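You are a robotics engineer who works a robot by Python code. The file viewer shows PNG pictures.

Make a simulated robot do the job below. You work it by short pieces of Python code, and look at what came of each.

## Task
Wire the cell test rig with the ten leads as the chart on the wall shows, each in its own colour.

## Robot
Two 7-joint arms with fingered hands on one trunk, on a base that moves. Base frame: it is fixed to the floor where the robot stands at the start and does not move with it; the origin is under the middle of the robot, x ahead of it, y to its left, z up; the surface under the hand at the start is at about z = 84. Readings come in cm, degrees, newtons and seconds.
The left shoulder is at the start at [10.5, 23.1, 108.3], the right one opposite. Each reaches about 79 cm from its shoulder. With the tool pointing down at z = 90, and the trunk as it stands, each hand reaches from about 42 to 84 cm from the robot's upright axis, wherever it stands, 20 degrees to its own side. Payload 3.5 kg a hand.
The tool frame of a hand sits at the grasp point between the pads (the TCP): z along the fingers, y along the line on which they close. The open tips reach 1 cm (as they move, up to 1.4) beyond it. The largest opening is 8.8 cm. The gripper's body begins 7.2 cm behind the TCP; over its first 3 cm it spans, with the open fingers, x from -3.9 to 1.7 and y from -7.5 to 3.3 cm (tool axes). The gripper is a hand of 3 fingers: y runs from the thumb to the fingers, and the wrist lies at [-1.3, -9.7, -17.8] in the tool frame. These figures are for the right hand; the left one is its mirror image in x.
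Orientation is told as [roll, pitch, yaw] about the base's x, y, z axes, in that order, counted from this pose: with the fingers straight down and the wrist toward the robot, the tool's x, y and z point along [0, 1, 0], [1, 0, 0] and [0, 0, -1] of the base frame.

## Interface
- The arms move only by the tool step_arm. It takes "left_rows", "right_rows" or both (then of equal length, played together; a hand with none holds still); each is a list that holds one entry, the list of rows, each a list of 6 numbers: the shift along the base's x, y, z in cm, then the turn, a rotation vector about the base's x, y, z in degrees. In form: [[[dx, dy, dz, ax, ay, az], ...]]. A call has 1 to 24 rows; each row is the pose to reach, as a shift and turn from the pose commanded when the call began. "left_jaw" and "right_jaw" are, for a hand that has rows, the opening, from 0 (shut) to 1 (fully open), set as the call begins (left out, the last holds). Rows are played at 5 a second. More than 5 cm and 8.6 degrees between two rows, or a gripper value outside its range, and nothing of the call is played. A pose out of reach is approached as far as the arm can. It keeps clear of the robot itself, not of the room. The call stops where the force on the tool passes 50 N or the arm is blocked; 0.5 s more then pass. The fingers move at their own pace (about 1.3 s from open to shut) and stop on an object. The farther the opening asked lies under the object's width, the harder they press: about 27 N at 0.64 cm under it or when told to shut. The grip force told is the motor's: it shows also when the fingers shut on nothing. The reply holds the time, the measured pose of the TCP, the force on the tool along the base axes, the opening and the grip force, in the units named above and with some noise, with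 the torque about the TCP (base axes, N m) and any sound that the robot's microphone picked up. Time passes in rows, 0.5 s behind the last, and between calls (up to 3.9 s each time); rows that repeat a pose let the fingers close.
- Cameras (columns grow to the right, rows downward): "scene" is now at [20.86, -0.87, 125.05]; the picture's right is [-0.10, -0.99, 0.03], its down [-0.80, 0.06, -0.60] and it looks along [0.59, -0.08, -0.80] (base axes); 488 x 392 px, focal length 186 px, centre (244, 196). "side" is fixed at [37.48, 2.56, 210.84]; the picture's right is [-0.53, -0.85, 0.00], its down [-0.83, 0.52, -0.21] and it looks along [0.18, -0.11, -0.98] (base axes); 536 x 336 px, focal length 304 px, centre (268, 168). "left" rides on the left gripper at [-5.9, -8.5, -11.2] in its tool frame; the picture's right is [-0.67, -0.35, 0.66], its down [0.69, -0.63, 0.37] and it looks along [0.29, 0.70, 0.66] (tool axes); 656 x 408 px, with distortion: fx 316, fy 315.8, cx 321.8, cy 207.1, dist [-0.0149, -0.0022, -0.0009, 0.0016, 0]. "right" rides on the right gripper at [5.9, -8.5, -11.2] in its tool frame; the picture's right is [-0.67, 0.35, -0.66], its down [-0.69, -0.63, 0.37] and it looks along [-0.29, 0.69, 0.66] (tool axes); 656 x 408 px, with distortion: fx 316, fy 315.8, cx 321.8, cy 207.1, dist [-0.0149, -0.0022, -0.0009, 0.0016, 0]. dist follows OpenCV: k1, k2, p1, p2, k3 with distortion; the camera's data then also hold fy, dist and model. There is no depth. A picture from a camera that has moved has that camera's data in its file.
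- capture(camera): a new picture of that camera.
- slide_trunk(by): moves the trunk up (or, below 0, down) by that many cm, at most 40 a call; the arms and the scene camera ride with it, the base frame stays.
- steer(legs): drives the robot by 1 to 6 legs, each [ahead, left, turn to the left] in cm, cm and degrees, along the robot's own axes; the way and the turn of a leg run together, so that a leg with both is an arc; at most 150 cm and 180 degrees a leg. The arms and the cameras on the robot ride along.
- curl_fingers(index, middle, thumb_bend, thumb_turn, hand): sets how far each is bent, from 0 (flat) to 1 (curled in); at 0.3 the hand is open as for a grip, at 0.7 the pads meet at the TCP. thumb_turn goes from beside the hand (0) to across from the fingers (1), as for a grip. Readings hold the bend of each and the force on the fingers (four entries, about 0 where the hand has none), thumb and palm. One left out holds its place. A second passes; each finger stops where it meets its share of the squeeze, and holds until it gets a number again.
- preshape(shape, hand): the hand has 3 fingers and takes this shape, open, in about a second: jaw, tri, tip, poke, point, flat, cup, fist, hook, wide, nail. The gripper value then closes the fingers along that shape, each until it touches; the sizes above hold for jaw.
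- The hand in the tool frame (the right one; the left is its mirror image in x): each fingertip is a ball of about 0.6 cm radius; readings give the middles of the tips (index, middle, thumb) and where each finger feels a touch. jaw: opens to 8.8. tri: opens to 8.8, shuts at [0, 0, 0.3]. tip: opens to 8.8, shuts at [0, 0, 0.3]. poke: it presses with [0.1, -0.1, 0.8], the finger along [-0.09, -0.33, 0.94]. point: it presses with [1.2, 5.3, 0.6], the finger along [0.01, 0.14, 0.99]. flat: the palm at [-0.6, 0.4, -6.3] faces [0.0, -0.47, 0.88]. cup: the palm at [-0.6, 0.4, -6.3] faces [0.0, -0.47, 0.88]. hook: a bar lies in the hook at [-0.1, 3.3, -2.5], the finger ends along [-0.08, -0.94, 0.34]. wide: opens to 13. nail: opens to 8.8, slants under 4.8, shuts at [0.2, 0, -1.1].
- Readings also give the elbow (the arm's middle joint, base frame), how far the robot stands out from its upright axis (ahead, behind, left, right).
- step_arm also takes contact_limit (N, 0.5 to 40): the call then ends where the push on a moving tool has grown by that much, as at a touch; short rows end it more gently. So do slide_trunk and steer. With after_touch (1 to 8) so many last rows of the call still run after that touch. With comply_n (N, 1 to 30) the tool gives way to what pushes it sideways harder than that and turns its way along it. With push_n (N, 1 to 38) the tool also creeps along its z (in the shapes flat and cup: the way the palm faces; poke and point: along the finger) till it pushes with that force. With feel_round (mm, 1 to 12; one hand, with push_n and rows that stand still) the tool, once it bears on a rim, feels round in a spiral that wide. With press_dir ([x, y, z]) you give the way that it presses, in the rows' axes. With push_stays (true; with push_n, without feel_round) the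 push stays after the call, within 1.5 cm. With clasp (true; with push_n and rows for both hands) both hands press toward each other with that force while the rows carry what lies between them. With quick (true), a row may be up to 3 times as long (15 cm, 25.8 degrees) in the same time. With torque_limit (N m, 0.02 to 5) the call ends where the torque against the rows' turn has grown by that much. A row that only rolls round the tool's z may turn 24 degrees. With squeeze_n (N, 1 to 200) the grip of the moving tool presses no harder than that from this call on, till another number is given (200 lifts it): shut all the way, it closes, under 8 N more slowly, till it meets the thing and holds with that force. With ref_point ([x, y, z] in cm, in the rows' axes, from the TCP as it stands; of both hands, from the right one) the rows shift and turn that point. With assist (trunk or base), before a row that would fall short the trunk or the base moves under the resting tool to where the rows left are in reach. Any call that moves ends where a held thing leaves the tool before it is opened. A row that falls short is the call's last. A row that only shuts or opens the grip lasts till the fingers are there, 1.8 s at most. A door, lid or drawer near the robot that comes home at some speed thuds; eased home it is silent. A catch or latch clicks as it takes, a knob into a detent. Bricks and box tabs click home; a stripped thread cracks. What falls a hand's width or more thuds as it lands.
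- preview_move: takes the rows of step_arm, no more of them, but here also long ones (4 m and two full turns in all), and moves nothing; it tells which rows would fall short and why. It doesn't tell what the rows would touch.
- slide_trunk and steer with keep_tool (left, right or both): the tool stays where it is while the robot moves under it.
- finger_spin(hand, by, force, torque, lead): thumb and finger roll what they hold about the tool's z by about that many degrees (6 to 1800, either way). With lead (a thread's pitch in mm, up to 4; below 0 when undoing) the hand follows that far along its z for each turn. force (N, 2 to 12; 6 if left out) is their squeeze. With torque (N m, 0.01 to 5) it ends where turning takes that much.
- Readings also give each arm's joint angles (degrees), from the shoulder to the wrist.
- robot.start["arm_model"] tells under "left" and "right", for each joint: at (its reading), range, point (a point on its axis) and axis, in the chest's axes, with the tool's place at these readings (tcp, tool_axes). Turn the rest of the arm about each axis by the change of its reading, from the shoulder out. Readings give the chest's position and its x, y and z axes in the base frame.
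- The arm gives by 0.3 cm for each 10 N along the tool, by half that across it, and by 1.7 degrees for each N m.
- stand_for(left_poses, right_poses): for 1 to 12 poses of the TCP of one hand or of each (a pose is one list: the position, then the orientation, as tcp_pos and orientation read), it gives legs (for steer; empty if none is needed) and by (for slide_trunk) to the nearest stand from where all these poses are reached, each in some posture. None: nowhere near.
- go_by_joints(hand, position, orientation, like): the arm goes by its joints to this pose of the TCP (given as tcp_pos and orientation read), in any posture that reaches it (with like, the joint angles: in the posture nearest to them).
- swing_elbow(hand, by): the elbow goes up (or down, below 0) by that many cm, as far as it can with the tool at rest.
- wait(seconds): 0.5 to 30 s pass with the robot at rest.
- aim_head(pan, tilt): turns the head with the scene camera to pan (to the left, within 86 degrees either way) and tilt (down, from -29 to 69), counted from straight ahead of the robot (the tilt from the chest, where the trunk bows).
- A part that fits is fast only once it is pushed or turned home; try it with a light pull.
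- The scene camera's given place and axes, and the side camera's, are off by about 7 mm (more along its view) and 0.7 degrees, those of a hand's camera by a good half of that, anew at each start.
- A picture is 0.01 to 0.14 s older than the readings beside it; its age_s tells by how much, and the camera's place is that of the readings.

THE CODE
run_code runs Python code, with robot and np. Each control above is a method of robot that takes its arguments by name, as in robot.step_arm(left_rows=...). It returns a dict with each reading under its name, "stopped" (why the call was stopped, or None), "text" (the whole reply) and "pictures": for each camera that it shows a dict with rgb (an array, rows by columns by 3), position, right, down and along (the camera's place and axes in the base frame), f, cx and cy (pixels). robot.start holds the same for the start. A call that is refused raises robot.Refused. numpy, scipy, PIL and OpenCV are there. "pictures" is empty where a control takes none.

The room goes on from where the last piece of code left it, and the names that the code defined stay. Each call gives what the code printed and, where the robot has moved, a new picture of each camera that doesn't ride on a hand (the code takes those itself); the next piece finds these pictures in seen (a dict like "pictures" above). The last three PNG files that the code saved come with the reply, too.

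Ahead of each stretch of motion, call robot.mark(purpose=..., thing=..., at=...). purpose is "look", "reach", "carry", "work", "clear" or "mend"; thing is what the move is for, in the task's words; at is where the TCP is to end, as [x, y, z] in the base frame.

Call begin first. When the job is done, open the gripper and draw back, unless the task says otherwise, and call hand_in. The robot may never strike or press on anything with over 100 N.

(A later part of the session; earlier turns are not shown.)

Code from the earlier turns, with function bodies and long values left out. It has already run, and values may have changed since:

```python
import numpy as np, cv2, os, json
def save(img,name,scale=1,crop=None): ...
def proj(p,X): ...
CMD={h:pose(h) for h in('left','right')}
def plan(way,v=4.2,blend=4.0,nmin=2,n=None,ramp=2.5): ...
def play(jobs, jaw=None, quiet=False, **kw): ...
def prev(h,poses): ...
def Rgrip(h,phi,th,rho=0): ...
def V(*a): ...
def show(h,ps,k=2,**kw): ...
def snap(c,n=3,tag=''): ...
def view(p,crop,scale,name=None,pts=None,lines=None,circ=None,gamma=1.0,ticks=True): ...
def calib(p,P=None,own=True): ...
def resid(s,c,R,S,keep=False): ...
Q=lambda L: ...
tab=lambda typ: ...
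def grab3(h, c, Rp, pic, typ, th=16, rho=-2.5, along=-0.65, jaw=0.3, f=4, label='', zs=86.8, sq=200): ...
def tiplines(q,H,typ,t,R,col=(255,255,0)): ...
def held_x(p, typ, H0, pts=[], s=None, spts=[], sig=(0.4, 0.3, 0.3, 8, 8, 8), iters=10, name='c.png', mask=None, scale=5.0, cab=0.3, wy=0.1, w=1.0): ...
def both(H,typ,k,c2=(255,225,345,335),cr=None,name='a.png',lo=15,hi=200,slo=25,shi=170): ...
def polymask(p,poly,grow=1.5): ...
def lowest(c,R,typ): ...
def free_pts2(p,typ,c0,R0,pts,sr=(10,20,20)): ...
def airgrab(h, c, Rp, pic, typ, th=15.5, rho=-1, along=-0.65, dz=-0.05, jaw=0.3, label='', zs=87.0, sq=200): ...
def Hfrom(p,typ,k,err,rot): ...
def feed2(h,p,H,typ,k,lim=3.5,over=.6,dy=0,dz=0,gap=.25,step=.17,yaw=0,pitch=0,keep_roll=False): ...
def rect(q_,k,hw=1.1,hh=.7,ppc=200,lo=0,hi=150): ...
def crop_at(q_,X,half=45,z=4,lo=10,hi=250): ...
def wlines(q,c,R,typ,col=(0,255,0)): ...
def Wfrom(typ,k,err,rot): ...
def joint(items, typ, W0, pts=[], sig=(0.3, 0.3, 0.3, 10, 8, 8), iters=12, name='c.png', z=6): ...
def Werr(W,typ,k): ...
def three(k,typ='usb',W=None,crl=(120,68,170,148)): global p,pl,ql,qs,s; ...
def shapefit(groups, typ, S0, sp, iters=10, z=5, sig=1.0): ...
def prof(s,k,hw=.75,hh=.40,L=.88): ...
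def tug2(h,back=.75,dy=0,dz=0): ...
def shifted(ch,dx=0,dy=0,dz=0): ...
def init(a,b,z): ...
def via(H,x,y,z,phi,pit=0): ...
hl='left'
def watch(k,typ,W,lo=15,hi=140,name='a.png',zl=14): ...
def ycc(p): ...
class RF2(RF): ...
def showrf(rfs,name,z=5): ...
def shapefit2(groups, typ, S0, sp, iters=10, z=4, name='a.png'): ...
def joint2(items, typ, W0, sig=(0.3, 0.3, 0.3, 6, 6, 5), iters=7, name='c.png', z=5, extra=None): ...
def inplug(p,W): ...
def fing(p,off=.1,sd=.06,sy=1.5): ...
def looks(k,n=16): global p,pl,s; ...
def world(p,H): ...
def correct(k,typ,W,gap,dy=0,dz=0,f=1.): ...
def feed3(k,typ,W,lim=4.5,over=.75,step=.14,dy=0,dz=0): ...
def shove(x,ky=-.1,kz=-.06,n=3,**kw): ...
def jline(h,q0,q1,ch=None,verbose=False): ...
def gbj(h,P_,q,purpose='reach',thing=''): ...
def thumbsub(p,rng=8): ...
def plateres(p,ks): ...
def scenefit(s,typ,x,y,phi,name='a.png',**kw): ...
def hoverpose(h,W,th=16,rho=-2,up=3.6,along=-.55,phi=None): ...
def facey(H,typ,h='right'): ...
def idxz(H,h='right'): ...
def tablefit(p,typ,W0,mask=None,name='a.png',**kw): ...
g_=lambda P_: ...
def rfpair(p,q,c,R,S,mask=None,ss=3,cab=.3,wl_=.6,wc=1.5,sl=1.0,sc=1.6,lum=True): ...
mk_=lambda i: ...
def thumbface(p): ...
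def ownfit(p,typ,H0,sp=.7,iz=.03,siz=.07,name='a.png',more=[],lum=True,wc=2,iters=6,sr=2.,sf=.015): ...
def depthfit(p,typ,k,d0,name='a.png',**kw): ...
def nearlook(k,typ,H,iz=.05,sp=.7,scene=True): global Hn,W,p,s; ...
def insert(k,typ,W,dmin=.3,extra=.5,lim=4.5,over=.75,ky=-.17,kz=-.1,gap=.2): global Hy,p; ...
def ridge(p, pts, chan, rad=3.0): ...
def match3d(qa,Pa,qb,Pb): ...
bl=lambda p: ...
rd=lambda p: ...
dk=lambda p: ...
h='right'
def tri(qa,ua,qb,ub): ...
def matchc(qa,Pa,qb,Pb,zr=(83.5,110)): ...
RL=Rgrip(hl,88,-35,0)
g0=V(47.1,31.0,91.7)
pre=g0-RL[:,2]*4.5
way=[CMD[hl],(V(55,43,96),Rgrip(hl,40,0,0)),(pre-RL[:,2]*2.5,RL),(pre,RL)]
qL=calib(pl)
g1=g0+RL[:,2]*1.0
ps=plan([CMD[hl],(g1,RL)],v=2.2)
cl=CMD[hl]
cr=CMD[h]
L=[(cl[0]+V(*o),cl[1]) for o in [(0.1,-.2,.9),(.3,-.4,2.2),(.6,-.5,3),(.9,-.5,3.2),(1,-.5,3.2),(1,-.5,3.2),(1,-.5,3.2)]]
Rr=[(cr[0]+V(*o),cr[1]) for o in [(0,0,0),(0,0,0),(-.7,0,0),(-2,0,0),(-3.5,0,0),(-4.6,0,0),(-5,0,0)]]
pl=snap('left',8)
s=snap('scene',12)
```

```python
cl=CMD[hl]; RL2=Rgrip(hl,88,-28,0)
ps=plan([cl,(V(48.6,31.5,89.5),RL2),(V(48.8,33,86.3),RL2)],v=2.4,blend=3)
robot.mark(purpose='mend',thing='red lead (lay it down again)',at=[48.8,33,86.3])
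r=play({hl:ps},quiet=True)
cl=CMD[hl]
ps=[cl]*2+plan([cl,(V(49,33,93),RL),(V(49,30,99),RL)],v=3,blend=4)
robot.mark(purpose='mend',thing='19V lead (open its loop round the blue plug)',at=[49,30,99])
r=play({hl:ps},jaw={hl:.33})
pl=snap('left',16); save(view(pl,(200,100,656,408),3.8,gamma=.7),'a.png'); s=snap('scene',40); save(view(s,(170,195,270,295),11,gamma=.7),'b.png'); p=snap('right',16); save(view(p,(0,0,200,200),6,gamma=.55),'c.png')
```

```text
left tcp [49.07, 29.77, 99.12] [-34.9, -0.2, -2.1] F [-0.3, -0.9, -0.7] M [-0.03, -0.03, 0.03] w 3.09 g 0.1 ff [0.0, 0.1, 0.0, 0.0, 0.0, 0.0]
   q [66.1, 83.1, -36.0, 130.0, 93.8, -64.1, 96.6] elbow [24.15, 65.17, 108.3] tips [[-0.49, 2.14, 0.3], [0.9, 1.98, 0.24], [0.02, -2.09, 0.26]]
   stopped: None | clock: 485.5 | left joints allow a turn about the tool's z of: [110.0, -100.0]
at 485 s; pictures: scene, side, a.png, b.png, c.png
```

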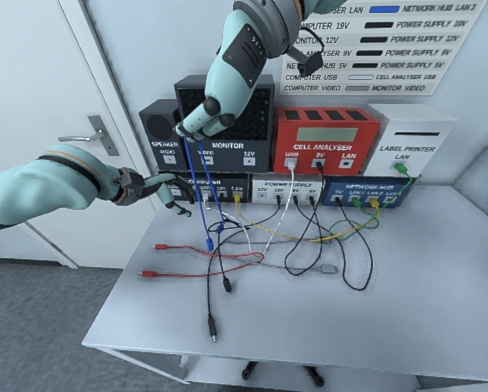

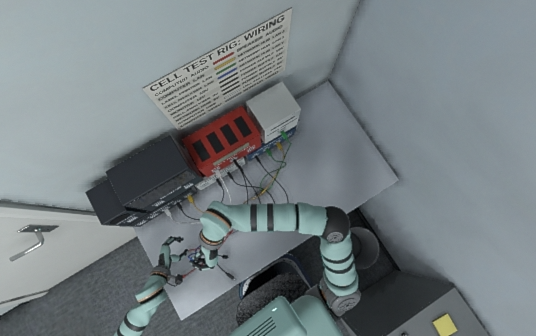

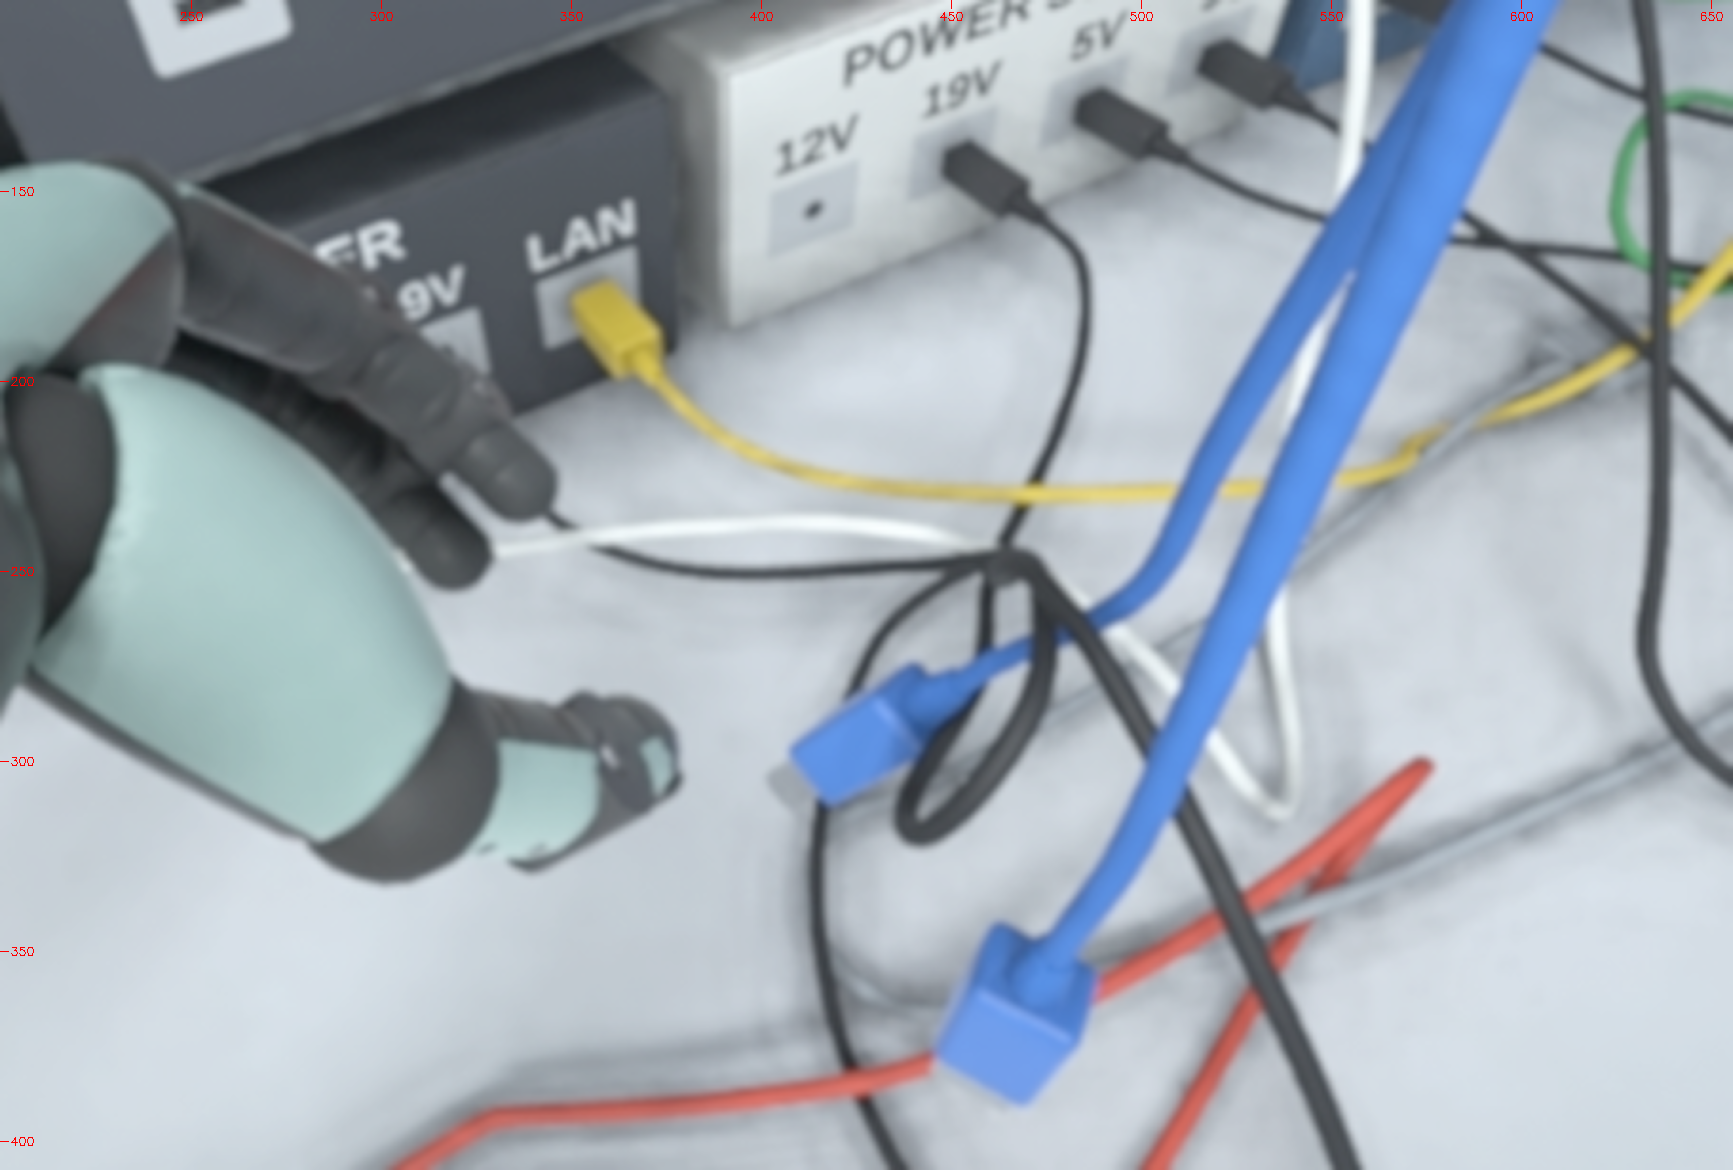

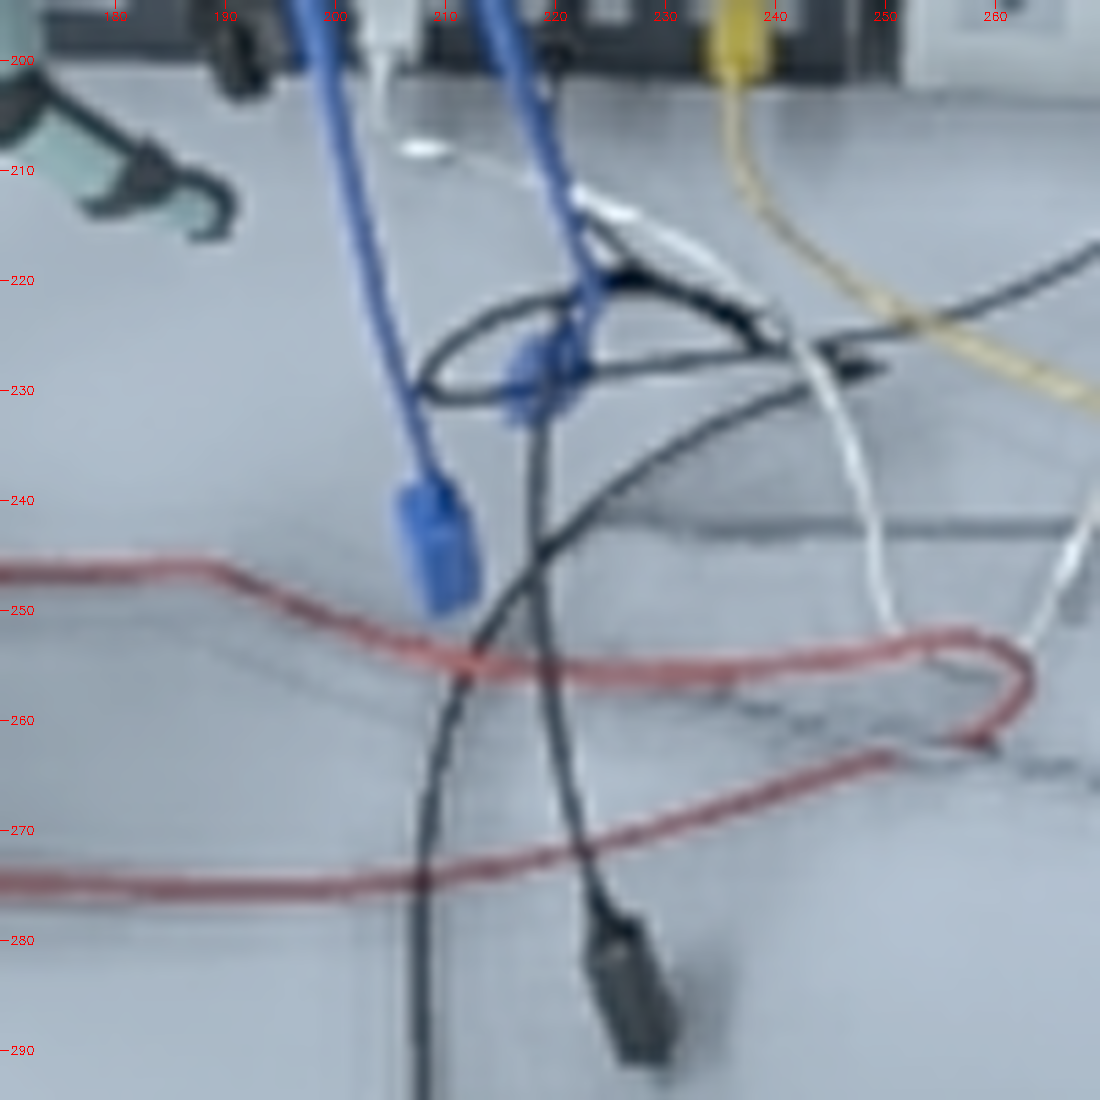

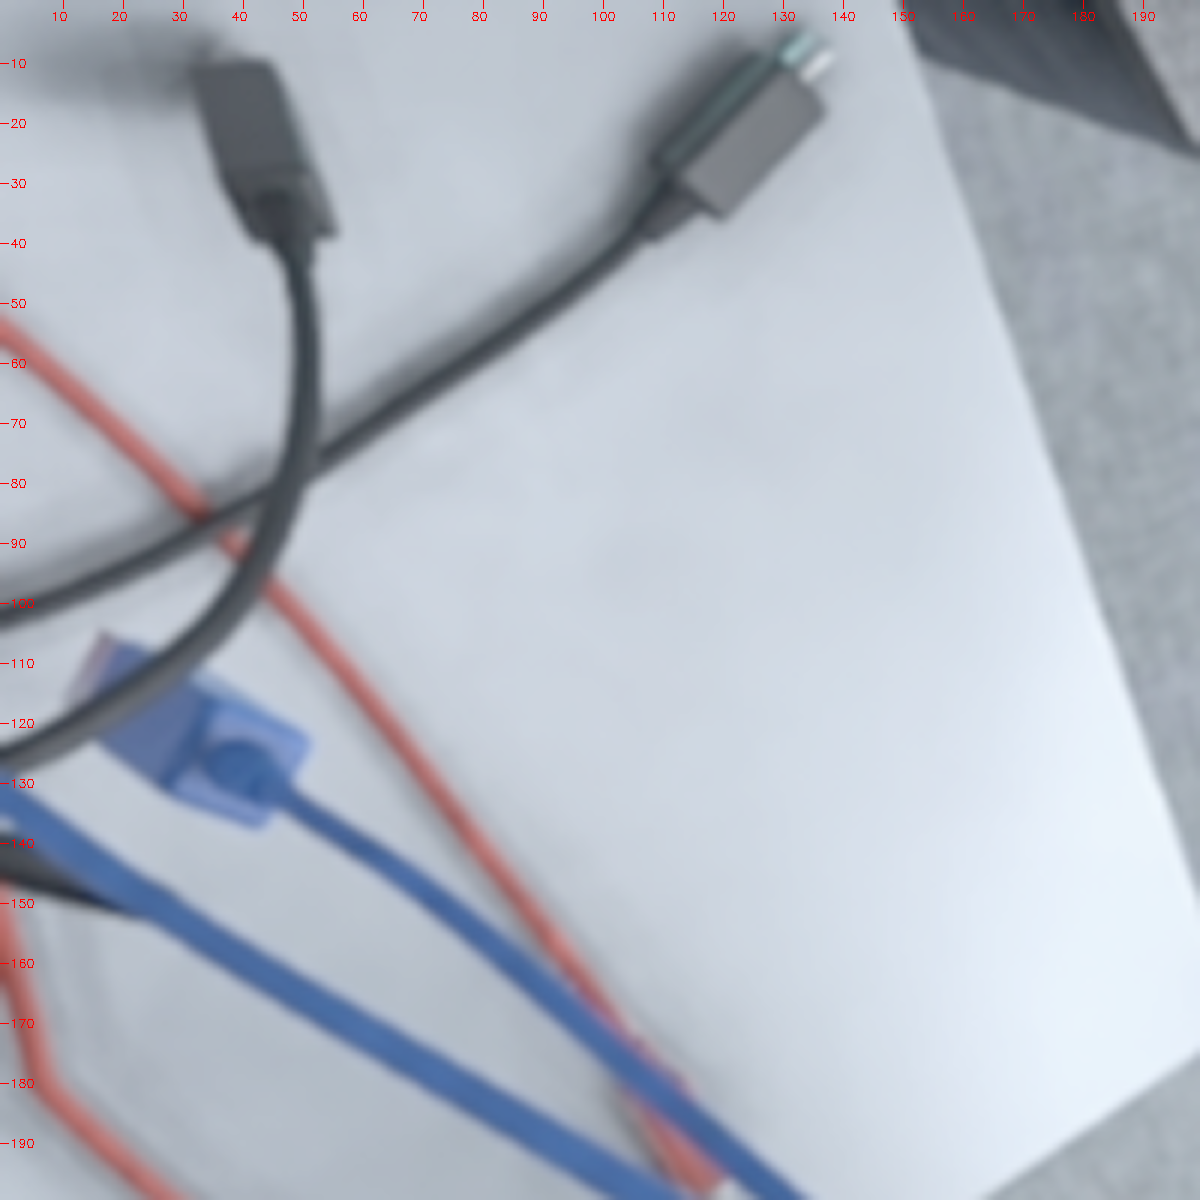

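```python
qs,qL=calib(s),calib(pl); print(qL['position'])
print('tip',tri(qs,(207.8,230),qL,(441,320))); print('far plug',tri(qs,(218.5,229),qL,(427,292))); print('near plug',tri(qs,(209.3,244),qL,(467,365)))
up_=[(441,320),(452,314),(464,302),(472,288),(475,272),(474,258),(468,248)]
lo_=[(460,255),(459.5,275),(455,287),(446,298),(439,311),(441,320)]
ar_=[(466,245),(473,250),(485,266),(500,294),(515,320),(535,362)]
bl_=[(445,285),(455,279),(470,272),(490,263),(505,250),(520,222),(545,180)]
print('upper',matchc(qs,[(210,226.3),(214,223.5),(218,222),(222,221)],qL,up_))
print('lower',matchc(qs,[(211,231),(215,230.5),(225,228.5),(232,227.5)],qL,lo_))
print('A-right',matchc(qs,[(221,222),(219.5,228),(218.5,235),(218.5,245),(219.5,257)],qL,ar_))
print('blue',matchc(qs,[(222.3,226),(223.5,222),(223.3,218),(221.5,212),(219,205)],qL,bl_))
```

```text
[ 40.31  32.29 112.02]
tip (array([45.9, 25.8, 94.9]), np.float64(0.07))
far plug (array([48.9, 24.2, 91.6]), np.float64(0.06))
near plug (array([43.9, 25.3, 92.6]), np.float64(0.03))
upper [[[45.5, 25.0, 96.7]], [[46.0, 24.2, 97.1]], [[46.6, 23.4, 96.9]], [[47.4, 22.7, 96.4]]]
lower [[[46.5, 25.3, 93.9]], [[47.1, 24.6, 93.3]], [[48.3, 22.5, 92.7]], [[49.6, 21.0, 91.6]]]
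A-right [[[46.7, 22.8, 96.9]], [[45.4, 23.0, 96.4]], [[44.1, 23.0, 95.7]], [[42.6, 22.9, 94.3]], []]
blue [[[47.9, 22.9, 94.1]], [[46.7, 22.2, 96.9]], [[46.4, 22.1, 98.6]], [[46.2, 22.2, 100.6]], [[45.9, 22.5, 102.8]]]
at 485 s; pictures: none, as the robot has not moved
```

```python
cr=CMD[h]
ps=plan([cr,(V(38.5,19,121),cr[1])],v=1.5); prev(h,ps)
robot.mark(purpose='mend',thing='blue lead (draw its plug through the 19V loop)',at=[38.5,19,121])
r=play({h:ps})
pl=snap('left',6); save(view(pl,(280,60,656,408),4,gamma=.7),'a.png'); s=snap('scene',20); save(view(s,(170,185,280,295),10,gamma=.7),'b.png')
```

```text
every row is in reach
right fingertips at the last pose, as now bent (base frame): [[38.2, 18.9, 120.1], [38.4, 19.8, 121.4], [38.7, 19.2, 120.9]]
right tcp [38.5, 18.92, 121.04] [-50.2, 15.6, 174.3] F [0.5, 0.1, -1.0] M [0.01, 0.0, -0.04] w 0.0 g 27.5 ff [0.1, 0.0, 0.0, 0.0, 0.1, 0.0]
   q [153.9, 58.3, -103.7, 94.6, -21.5, 82.0, 11.7] elbow [27.02, -18.39, 132.29] tips [[0.59, 0.43, 0.4], [-0.82, 0.17, 0.39], [-0.1, -0.21, 0.3]]
   stopped: None | clock: 487.3 | right joints allow a turn about the tool's z of: [90.0, -130.0]
at 489 s; pictures: scene, side, a.png, b.png
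```

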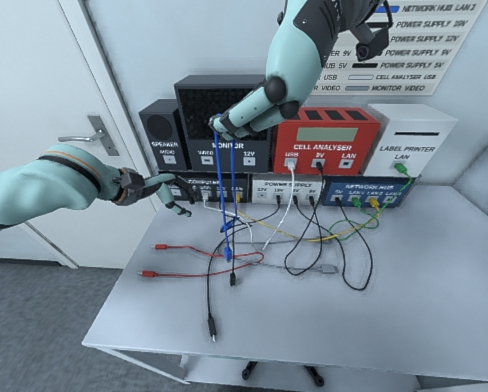

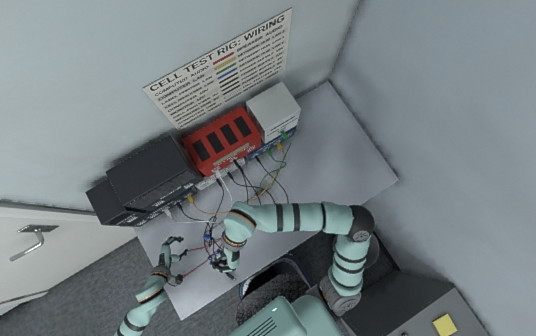

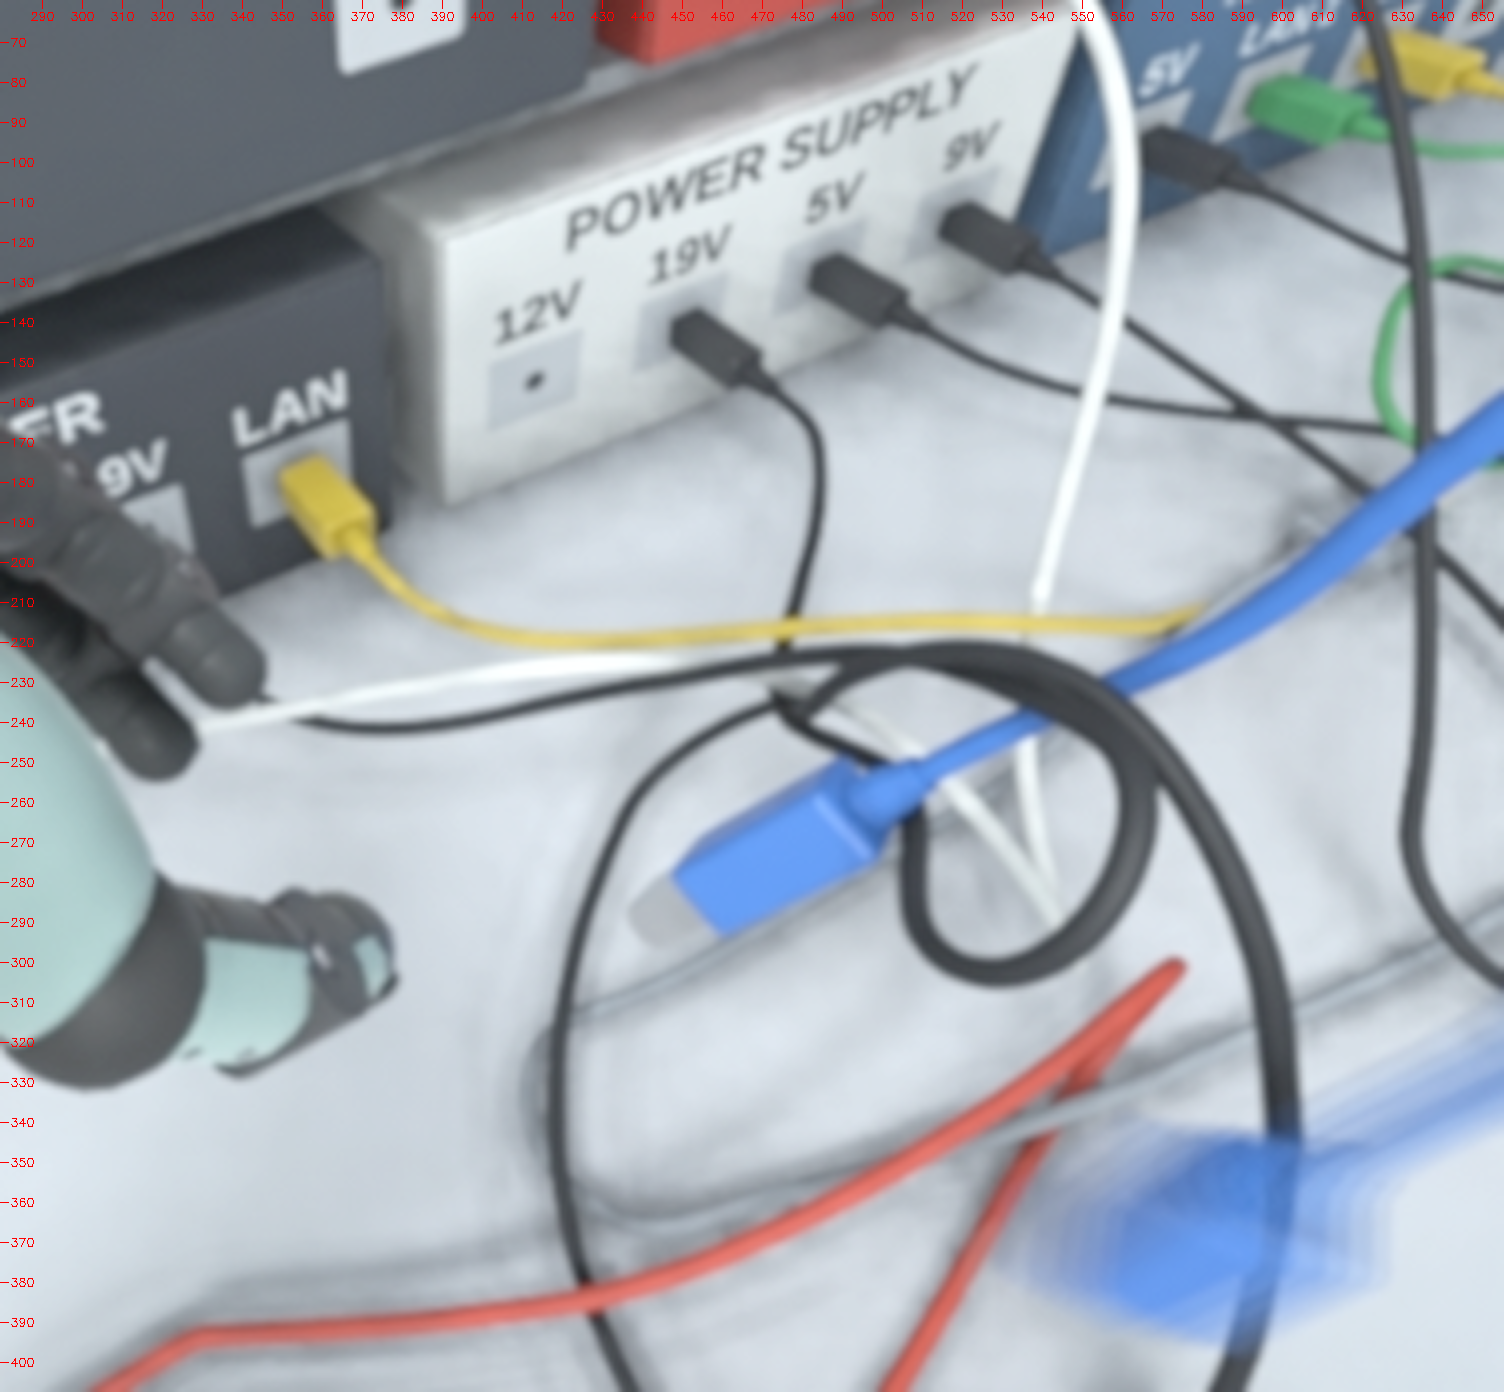

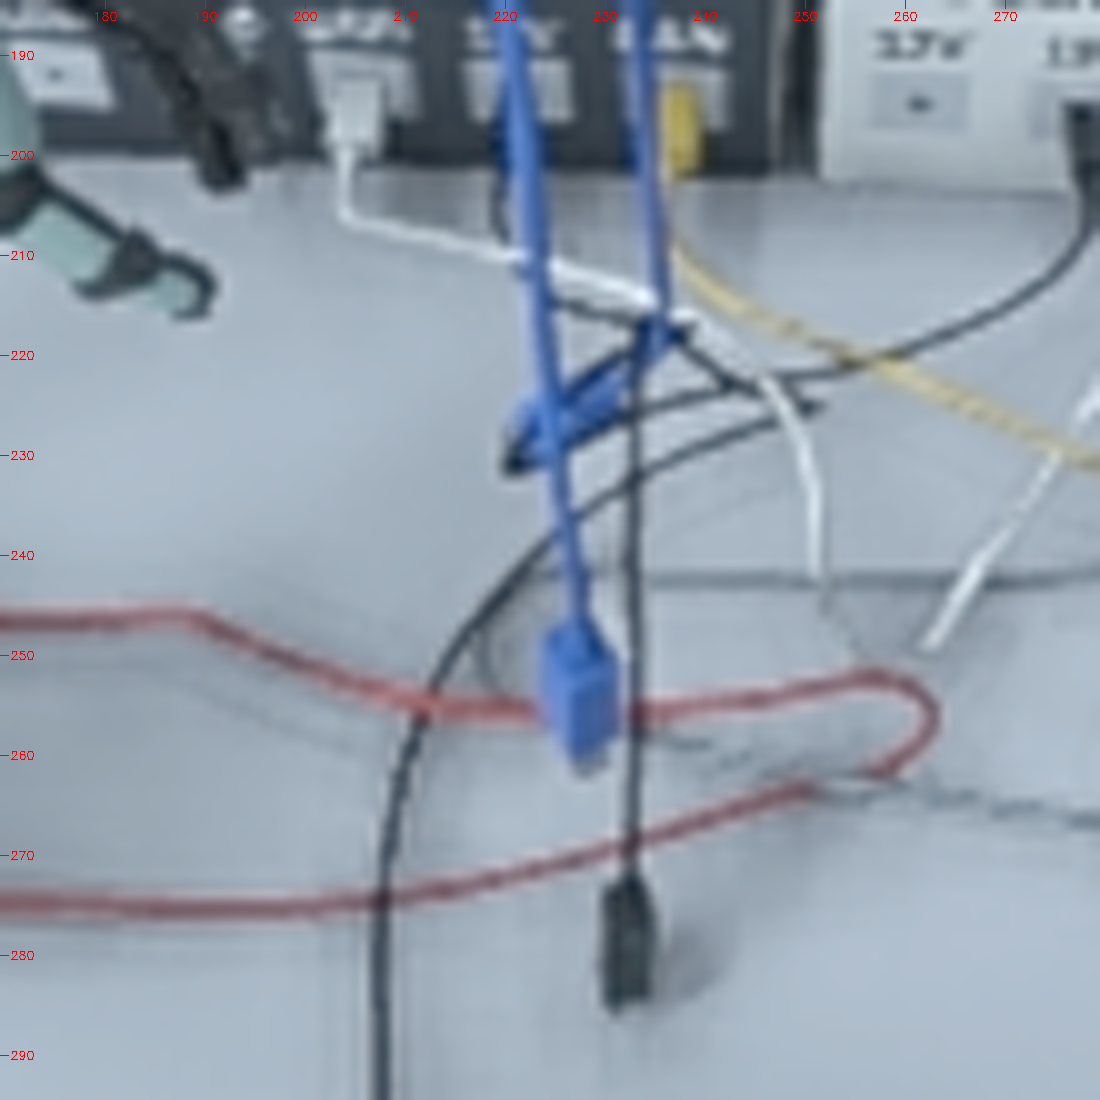

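```python
s=snap('scene',60); pl=snap('left',16); p=snap('right',16); qs,qL,qp=calib(s),calib(pl),calib(p)
save(view(s,(210,205,260,250),26,gamma=.7),'a.png'); save(view(p,(0,100,200,260),8,gamma=.5),'b.png'); save(view(pl,(420,200,620,330),8,gamma=.5),'c.png')
```

```text
at 489 s; pictures: a.png, b.png, c.png
```

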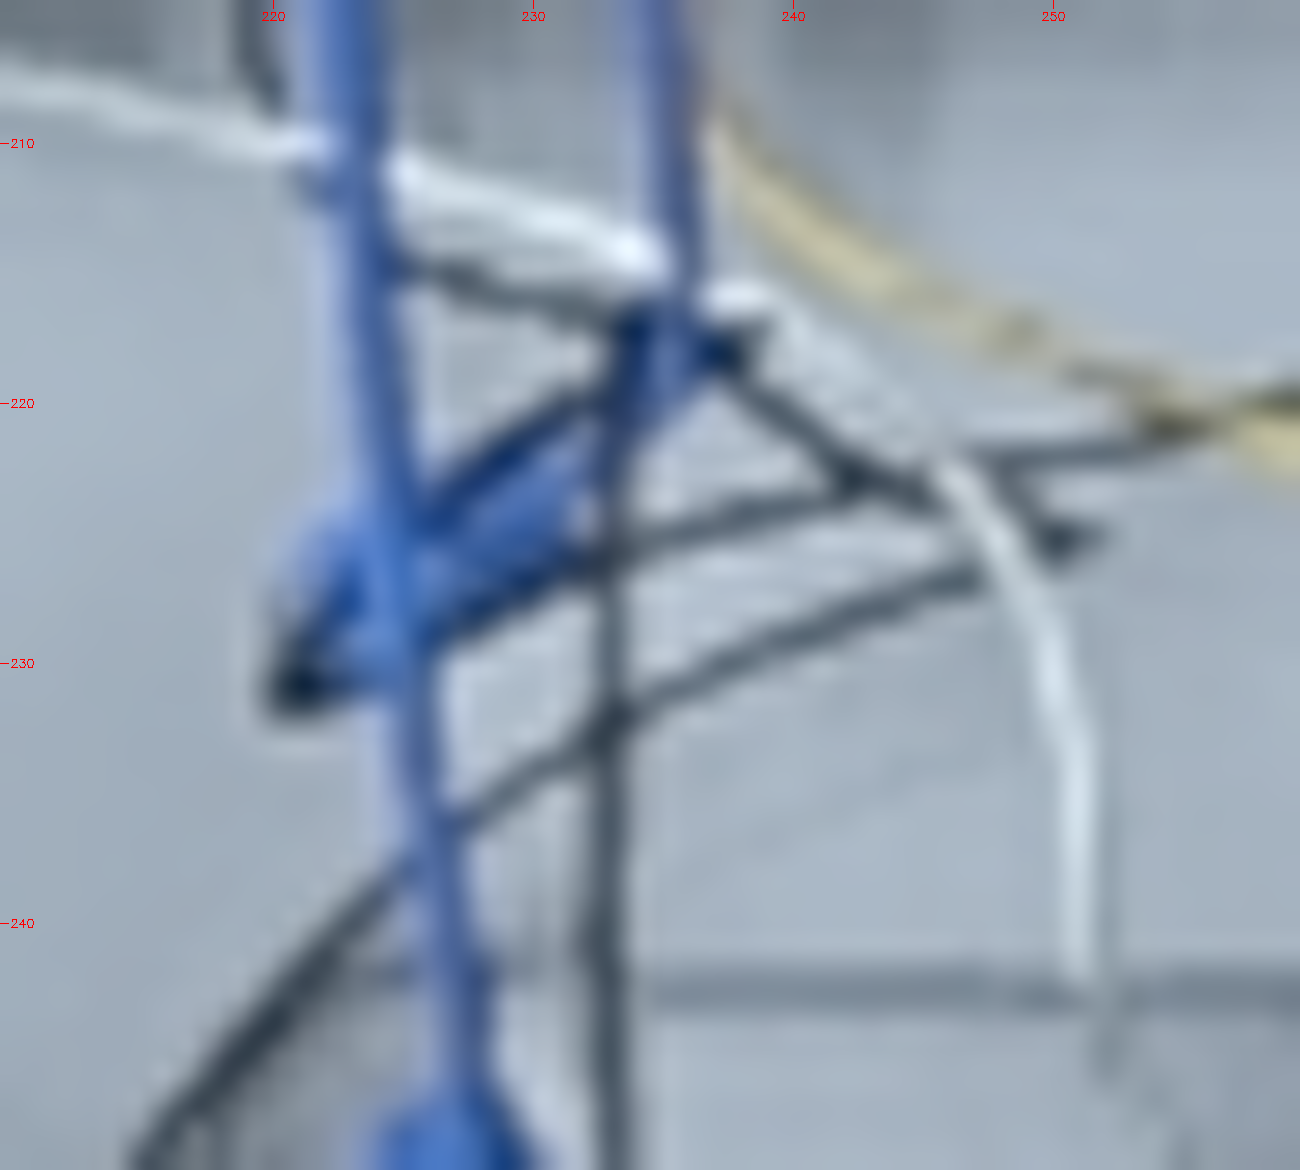

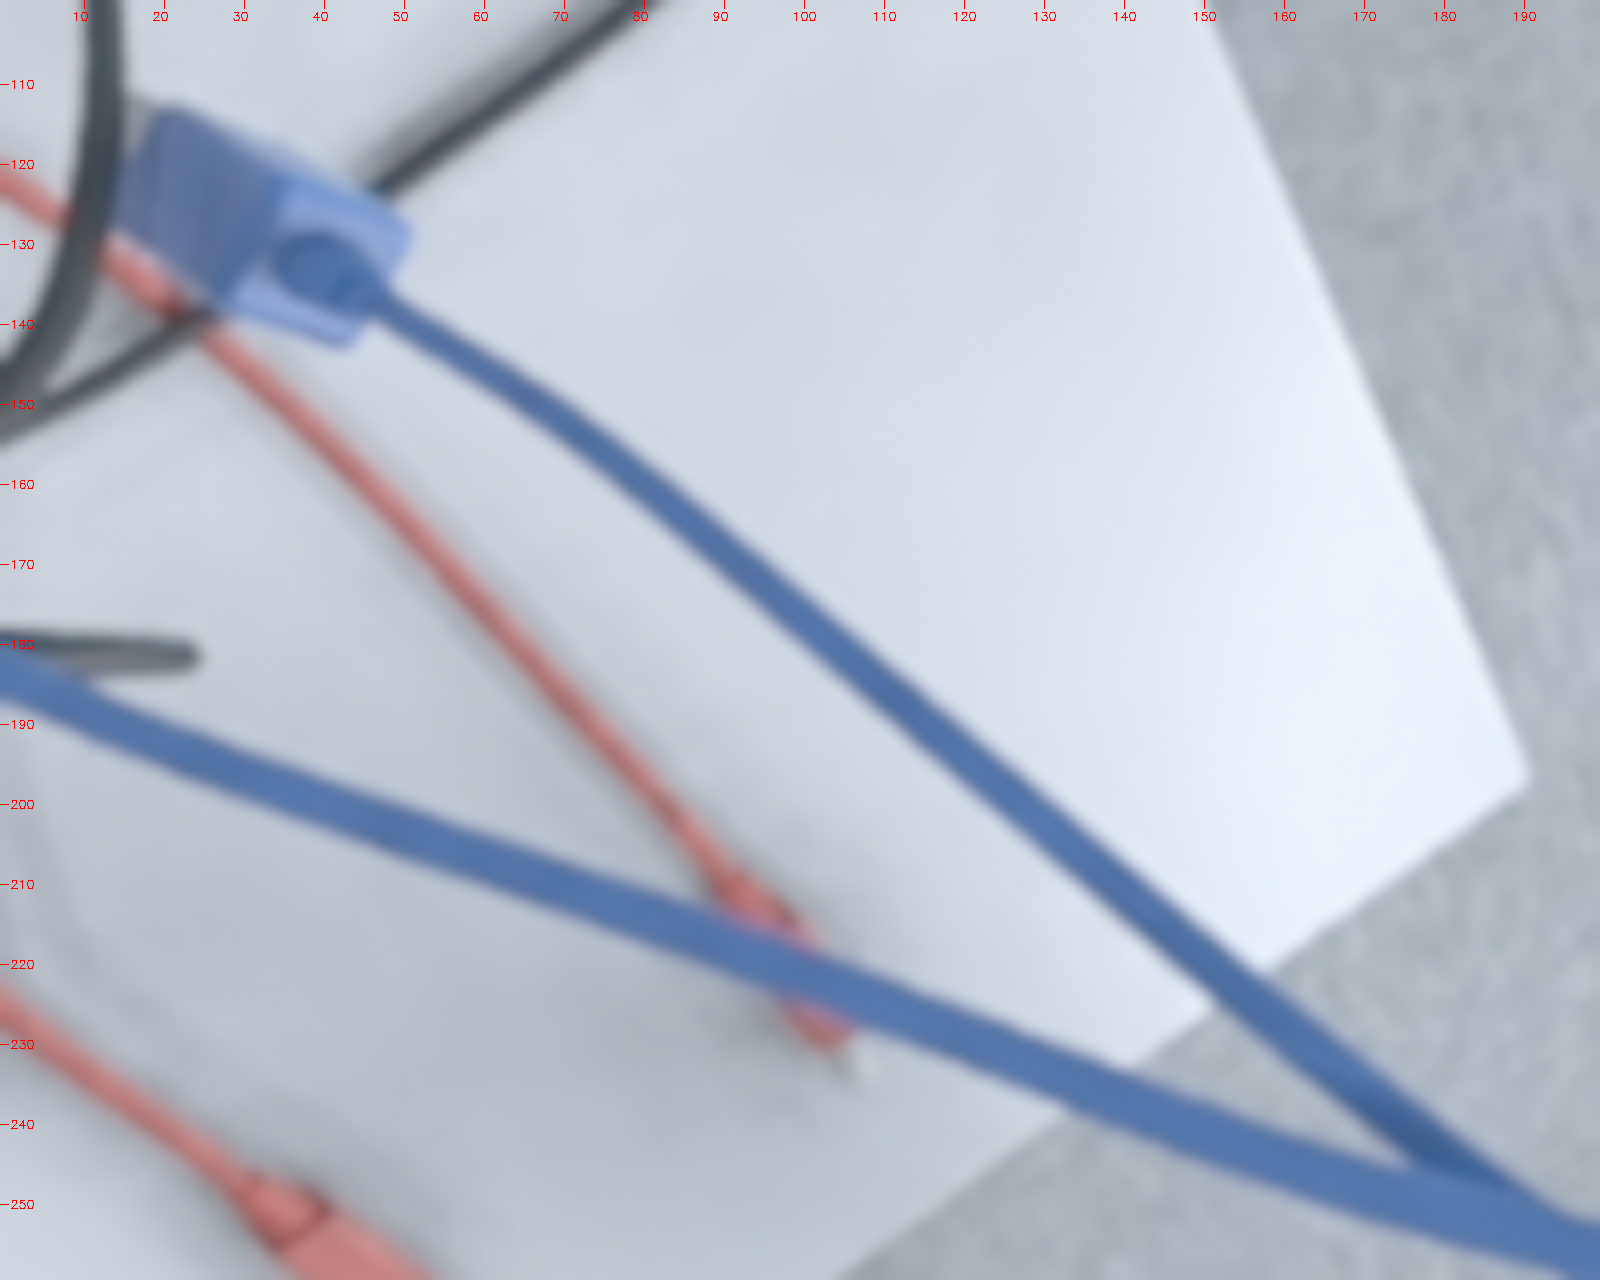

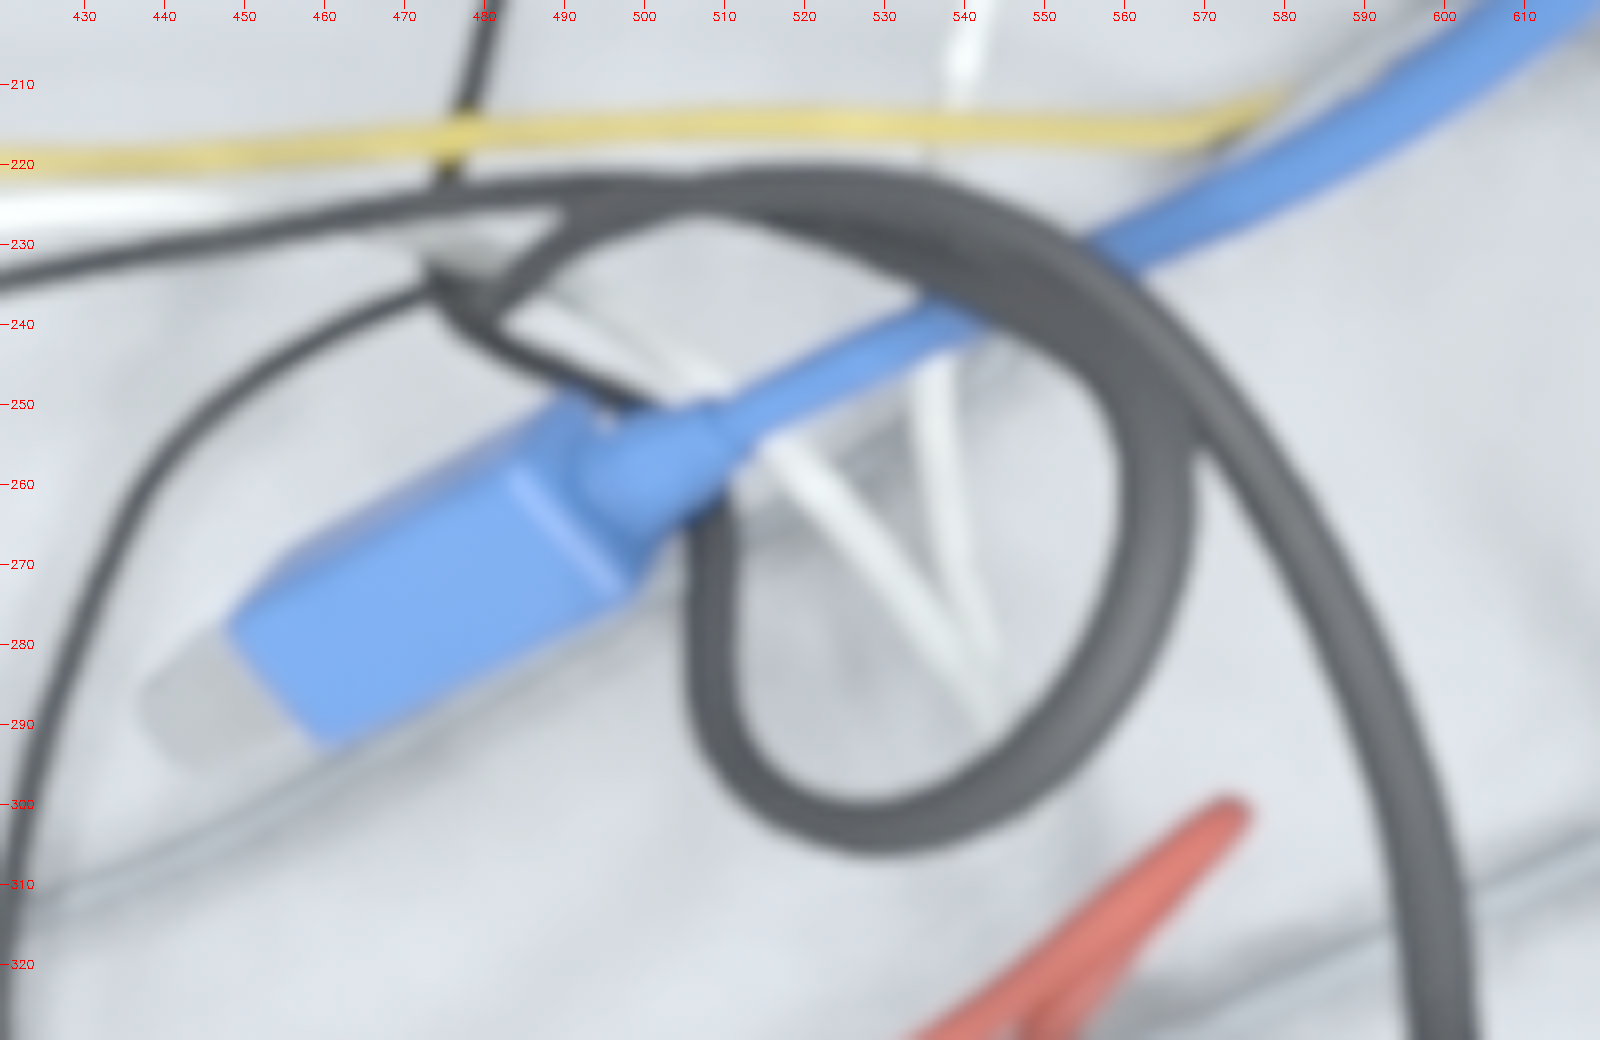

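```python
sU=[(224,214.7),(228,215.8),(233,216.7),(238,217.5),(236,218.3),(232,219.8),(229,222),(226,224.5),(223,227.5),(221,231)]
sL=[(221,231),(224,230),(228,228),(232,226),(238,224.2),(242,223.3),(247,222.5)]
sA=[(242,223),(238,219.5),(234.5,216.5),(233.5,219),(233,225),(233,235),(233,250),(233,270)]
sB=[(222,229),(226,226),(230,223.5),(234,221),(235.7,218),(235.7,212),(235,205)]
for n_,Pl,Ps in [('upper',[(470,224),(500,223),(520,227),(540,235),(555,244),(563,256),(562,275),(550,294),(530,303)],sU),('lower',[(515,299),(508.5,285),(508.5,268),(498,250),(485,244)],sL),('A',[(490,231),(520,222.5),(545,227),(563,240),(580,265),(594,295),(600,330)],sA),('blue',[(473,272),(500,258),(520,248),(540,239),(560,231),(590,216)],sB)]:
    print(n_); 
    for a_,X in zip(Pl,matchc(qL,Pl,qs,Ps)): print('  ',a_,X)
print('near plug',tri(qs,(227.3,254),qp,(30,127)))
```

```text
upper
   (470, 224) []
   (500, 223) [[48.8, 19.5, 96.2], [49.0, 19.4, 96.0]]
   (520, 227) [[46.7, 21.2, 99.0], [47.5, 19.7, 97.2]]
   (540, 235) [[46.2, 20.2, 98.3]]
   (555, 244) [[45.2, 20.6, 98.9]]
   (563, 256) [[44.5, 21.0, 99.0]]
   (562, 275) [[44.0, 21.6, 98.7]]
   (550, 294) [[43.7, 22.1, 97.9]]
   (530, 303) []
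lower
   (515, 299) []
   (508.5, 285) [[45.6, 21.9, 95.7]]
   (508.5, 268) [[46.5, 20.9, 95.5]]
   (498, 250) [[48.2, 19.7, 94.3]]
   (485, 244) [[49.6, 19.2, 93.0]]
A
   (490, 231) [[49.5, 19.3, 94.6], [48.8, 20.2, 95.9]]
   (520, 222.5) [[47.7, 19.7, 97.5], [47.5, 19.9, 97.8]]
   (545, 227) [[46.8, 18.8, 97.4], [46.3, 19.9, 98.6]]
   (563, 240) [[45.3, 19.8, 98.6]]
   (580, 265) [[44.2, 19.8, 98.0]]
   (594, 295) [[43.1, 19.7, 96.9]]
   (600, 330) [[42.0, 19.7, 95.2]]
blue
   (473, 272) [[47.7, 22.1, 94.3]]
   (500, 258) [[47.0, 21.1, 95.9]]
   (520, 248) [[46.6, 20.5, 96.9]]
   (540, 239) [[46.2, 20.0, 97.8]]
   (560, 231) [[45.7, 19.6, 98.7]]
   (590, 216) [[45.2, 19.3, 100.1]]
near plug (array([40.7, 20.8, 94.2]), np.float64(0.12))
at 489 s; pictures: none, as the robot has not moved
```

```python
pl0=pl
RE=Rgrip(hl,-3,-20,0); G=V(48.9,19.6,95.9); pre=G-RE[:,2]*3.6
way=[CMD[hl],(V(51,27,101),Rgrip(hl,40,-27,0)),(pre+V(.3,1.5,1.2),RE),(pre,RE)]
ps=plan(way,v=4.2,blend=3); show(hl,ps,k=2); r_=prev(hl,ps)
for P_,R_ in ps[::3]: print('cam',(P_+R_@V(-5.9,-8.5,-11.2)).round(1))
```

```text
[49.1 29.9 99.1] [ 66.  82. -36. 128.  95. -63.  93.] 0.0 el [ 24.  65. 108.] wr [ 40.  42. 113.]
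[49.6 29.2 99.6] [ 68.  79. -36. 122. 107. -64.  73.] 0.0 el [ 26.  64. 107.] wr [ 43.  42. 114.]
[ 50.2  28.2 100.2] [ 70.  71. -34. 112. 120. -74.  55.] 0.0 el [ 29.  62. 105.] wr [ 47.  42. 115.]
[ 50.8  27.3 100.8] [ 72.  61. -30. 102. 130. -90.  44.] 0.0 el [ 32.  59. 103.] wr [ 51.  41. 116.]
[ 50.9  25.6 100.9] [  76.   53.  -30.   94.  137. -102.   35.] 0.0 el [ 35.  55. 103.] wr [ 54.  39. 116.]
[ 50.7  23.6 100.7] [  81.   47.  -33.   86.  144. -110.   25.] 0.0 el [ 37.  52. 103.] wr [ 56.  35. 116.]
[ 50.5  21.5 100.5] [  87.   42.  -38.   79.  152. -117.   16.] 0.0 el [ 39.  49. 105.] wr [ 58.  31. 117.]
[50.1 19.5 99.3] [  87.   39.  -40.   78.  151. -116.   13.] 0.0 el [ 39.  47. 104.] wr [ 58.  29. 116.]
15 rows; max step 1.6 7.63 7.63
every row is in reach
left fingertips at the last pose, as now bent (base frame): [[49.5, 17.4, 99.3], [50.8, 17.4, 98.8], [50.2, 21.5, 99.2]]
cam [ 40.7  32.  111.6]
cam [ 42.2  32.8 112.4]
cam [ 44.7  33.4 113.4]
cam [ 46.7  32.3 113.3]
cam [ 48.8  30.  113.1]
at 489 s; pictures: scene, side
```

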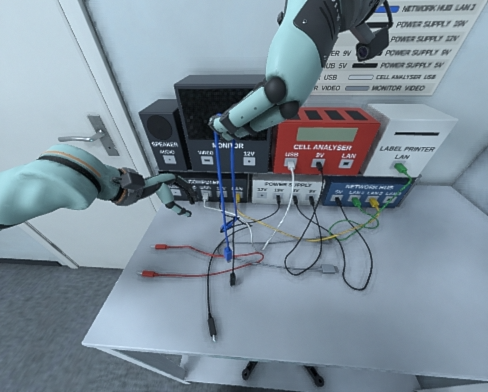

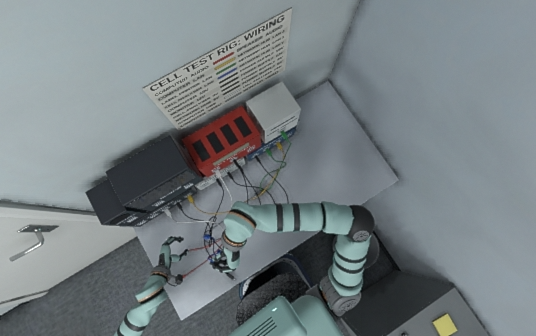

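```python
RE=Rgrip(hl,-3,-17,0); pre=G-RE[:,2]*3.4
way=[CMD[hl],(V(51,27,101),Rgrip(hl,40,-25,0)),(pre+V(.3,1.5,1.2),RE),(pre,RE)]
ps=plan(way,v=4.2,blend=3)
robot.mark(purpose='mend',thing='19V lead (lift its loop over the blue plug)',at=[round(float(x),1) for x in pre])
r=play({hl:ps},jaw={hl:.2})
pl=snap('left',20); save(view(pl,(250,100,480,330),7,gamma=.55),'a.png')
qL2=calib(pl); print(proj(qL2,np.array([[48.9,19.4,96.1],[47.5,19.7,97.2],[46.2,20.2,98.3],[49.5,19.3,94.6],[48.2,19.7,94.3],[47,21.1,95.9],[47.7,22.1,94.3]])))
```

```text
left tcp [49.97, 19.46, 99.36] [-16.7, 0.0, -93.2] F [0.1, -1.3, -0.2] M [0.01, 0.0, 0.03] w 1.81 g 0.0 ff [0.0, 0.0, 0.0, 0.0, 0.0, 0.1]
   q [88.5, 42.9, -43.6, 83.2, 148.7, -109.4, 9.4] elbow [38.44, 48.82, 105.47] tips [[-0.5, 1.43, 0.25], [0.89, 1.46, 0.31], [0.03, -1.53, 0.21]]
   stopped: None | clock: 493.3 | left joints allow a turn about the tool's z of: [20.0, -160.0]
[[378.75 273.33]
 [396.95 254.28]
 [418.35 236.47]
 [377.31 287.64]
 [400.07 282.28]
 [425.81 278.17]
 [432.29 310.55]]
at 493 s; pictures: scene, side, a.png
```

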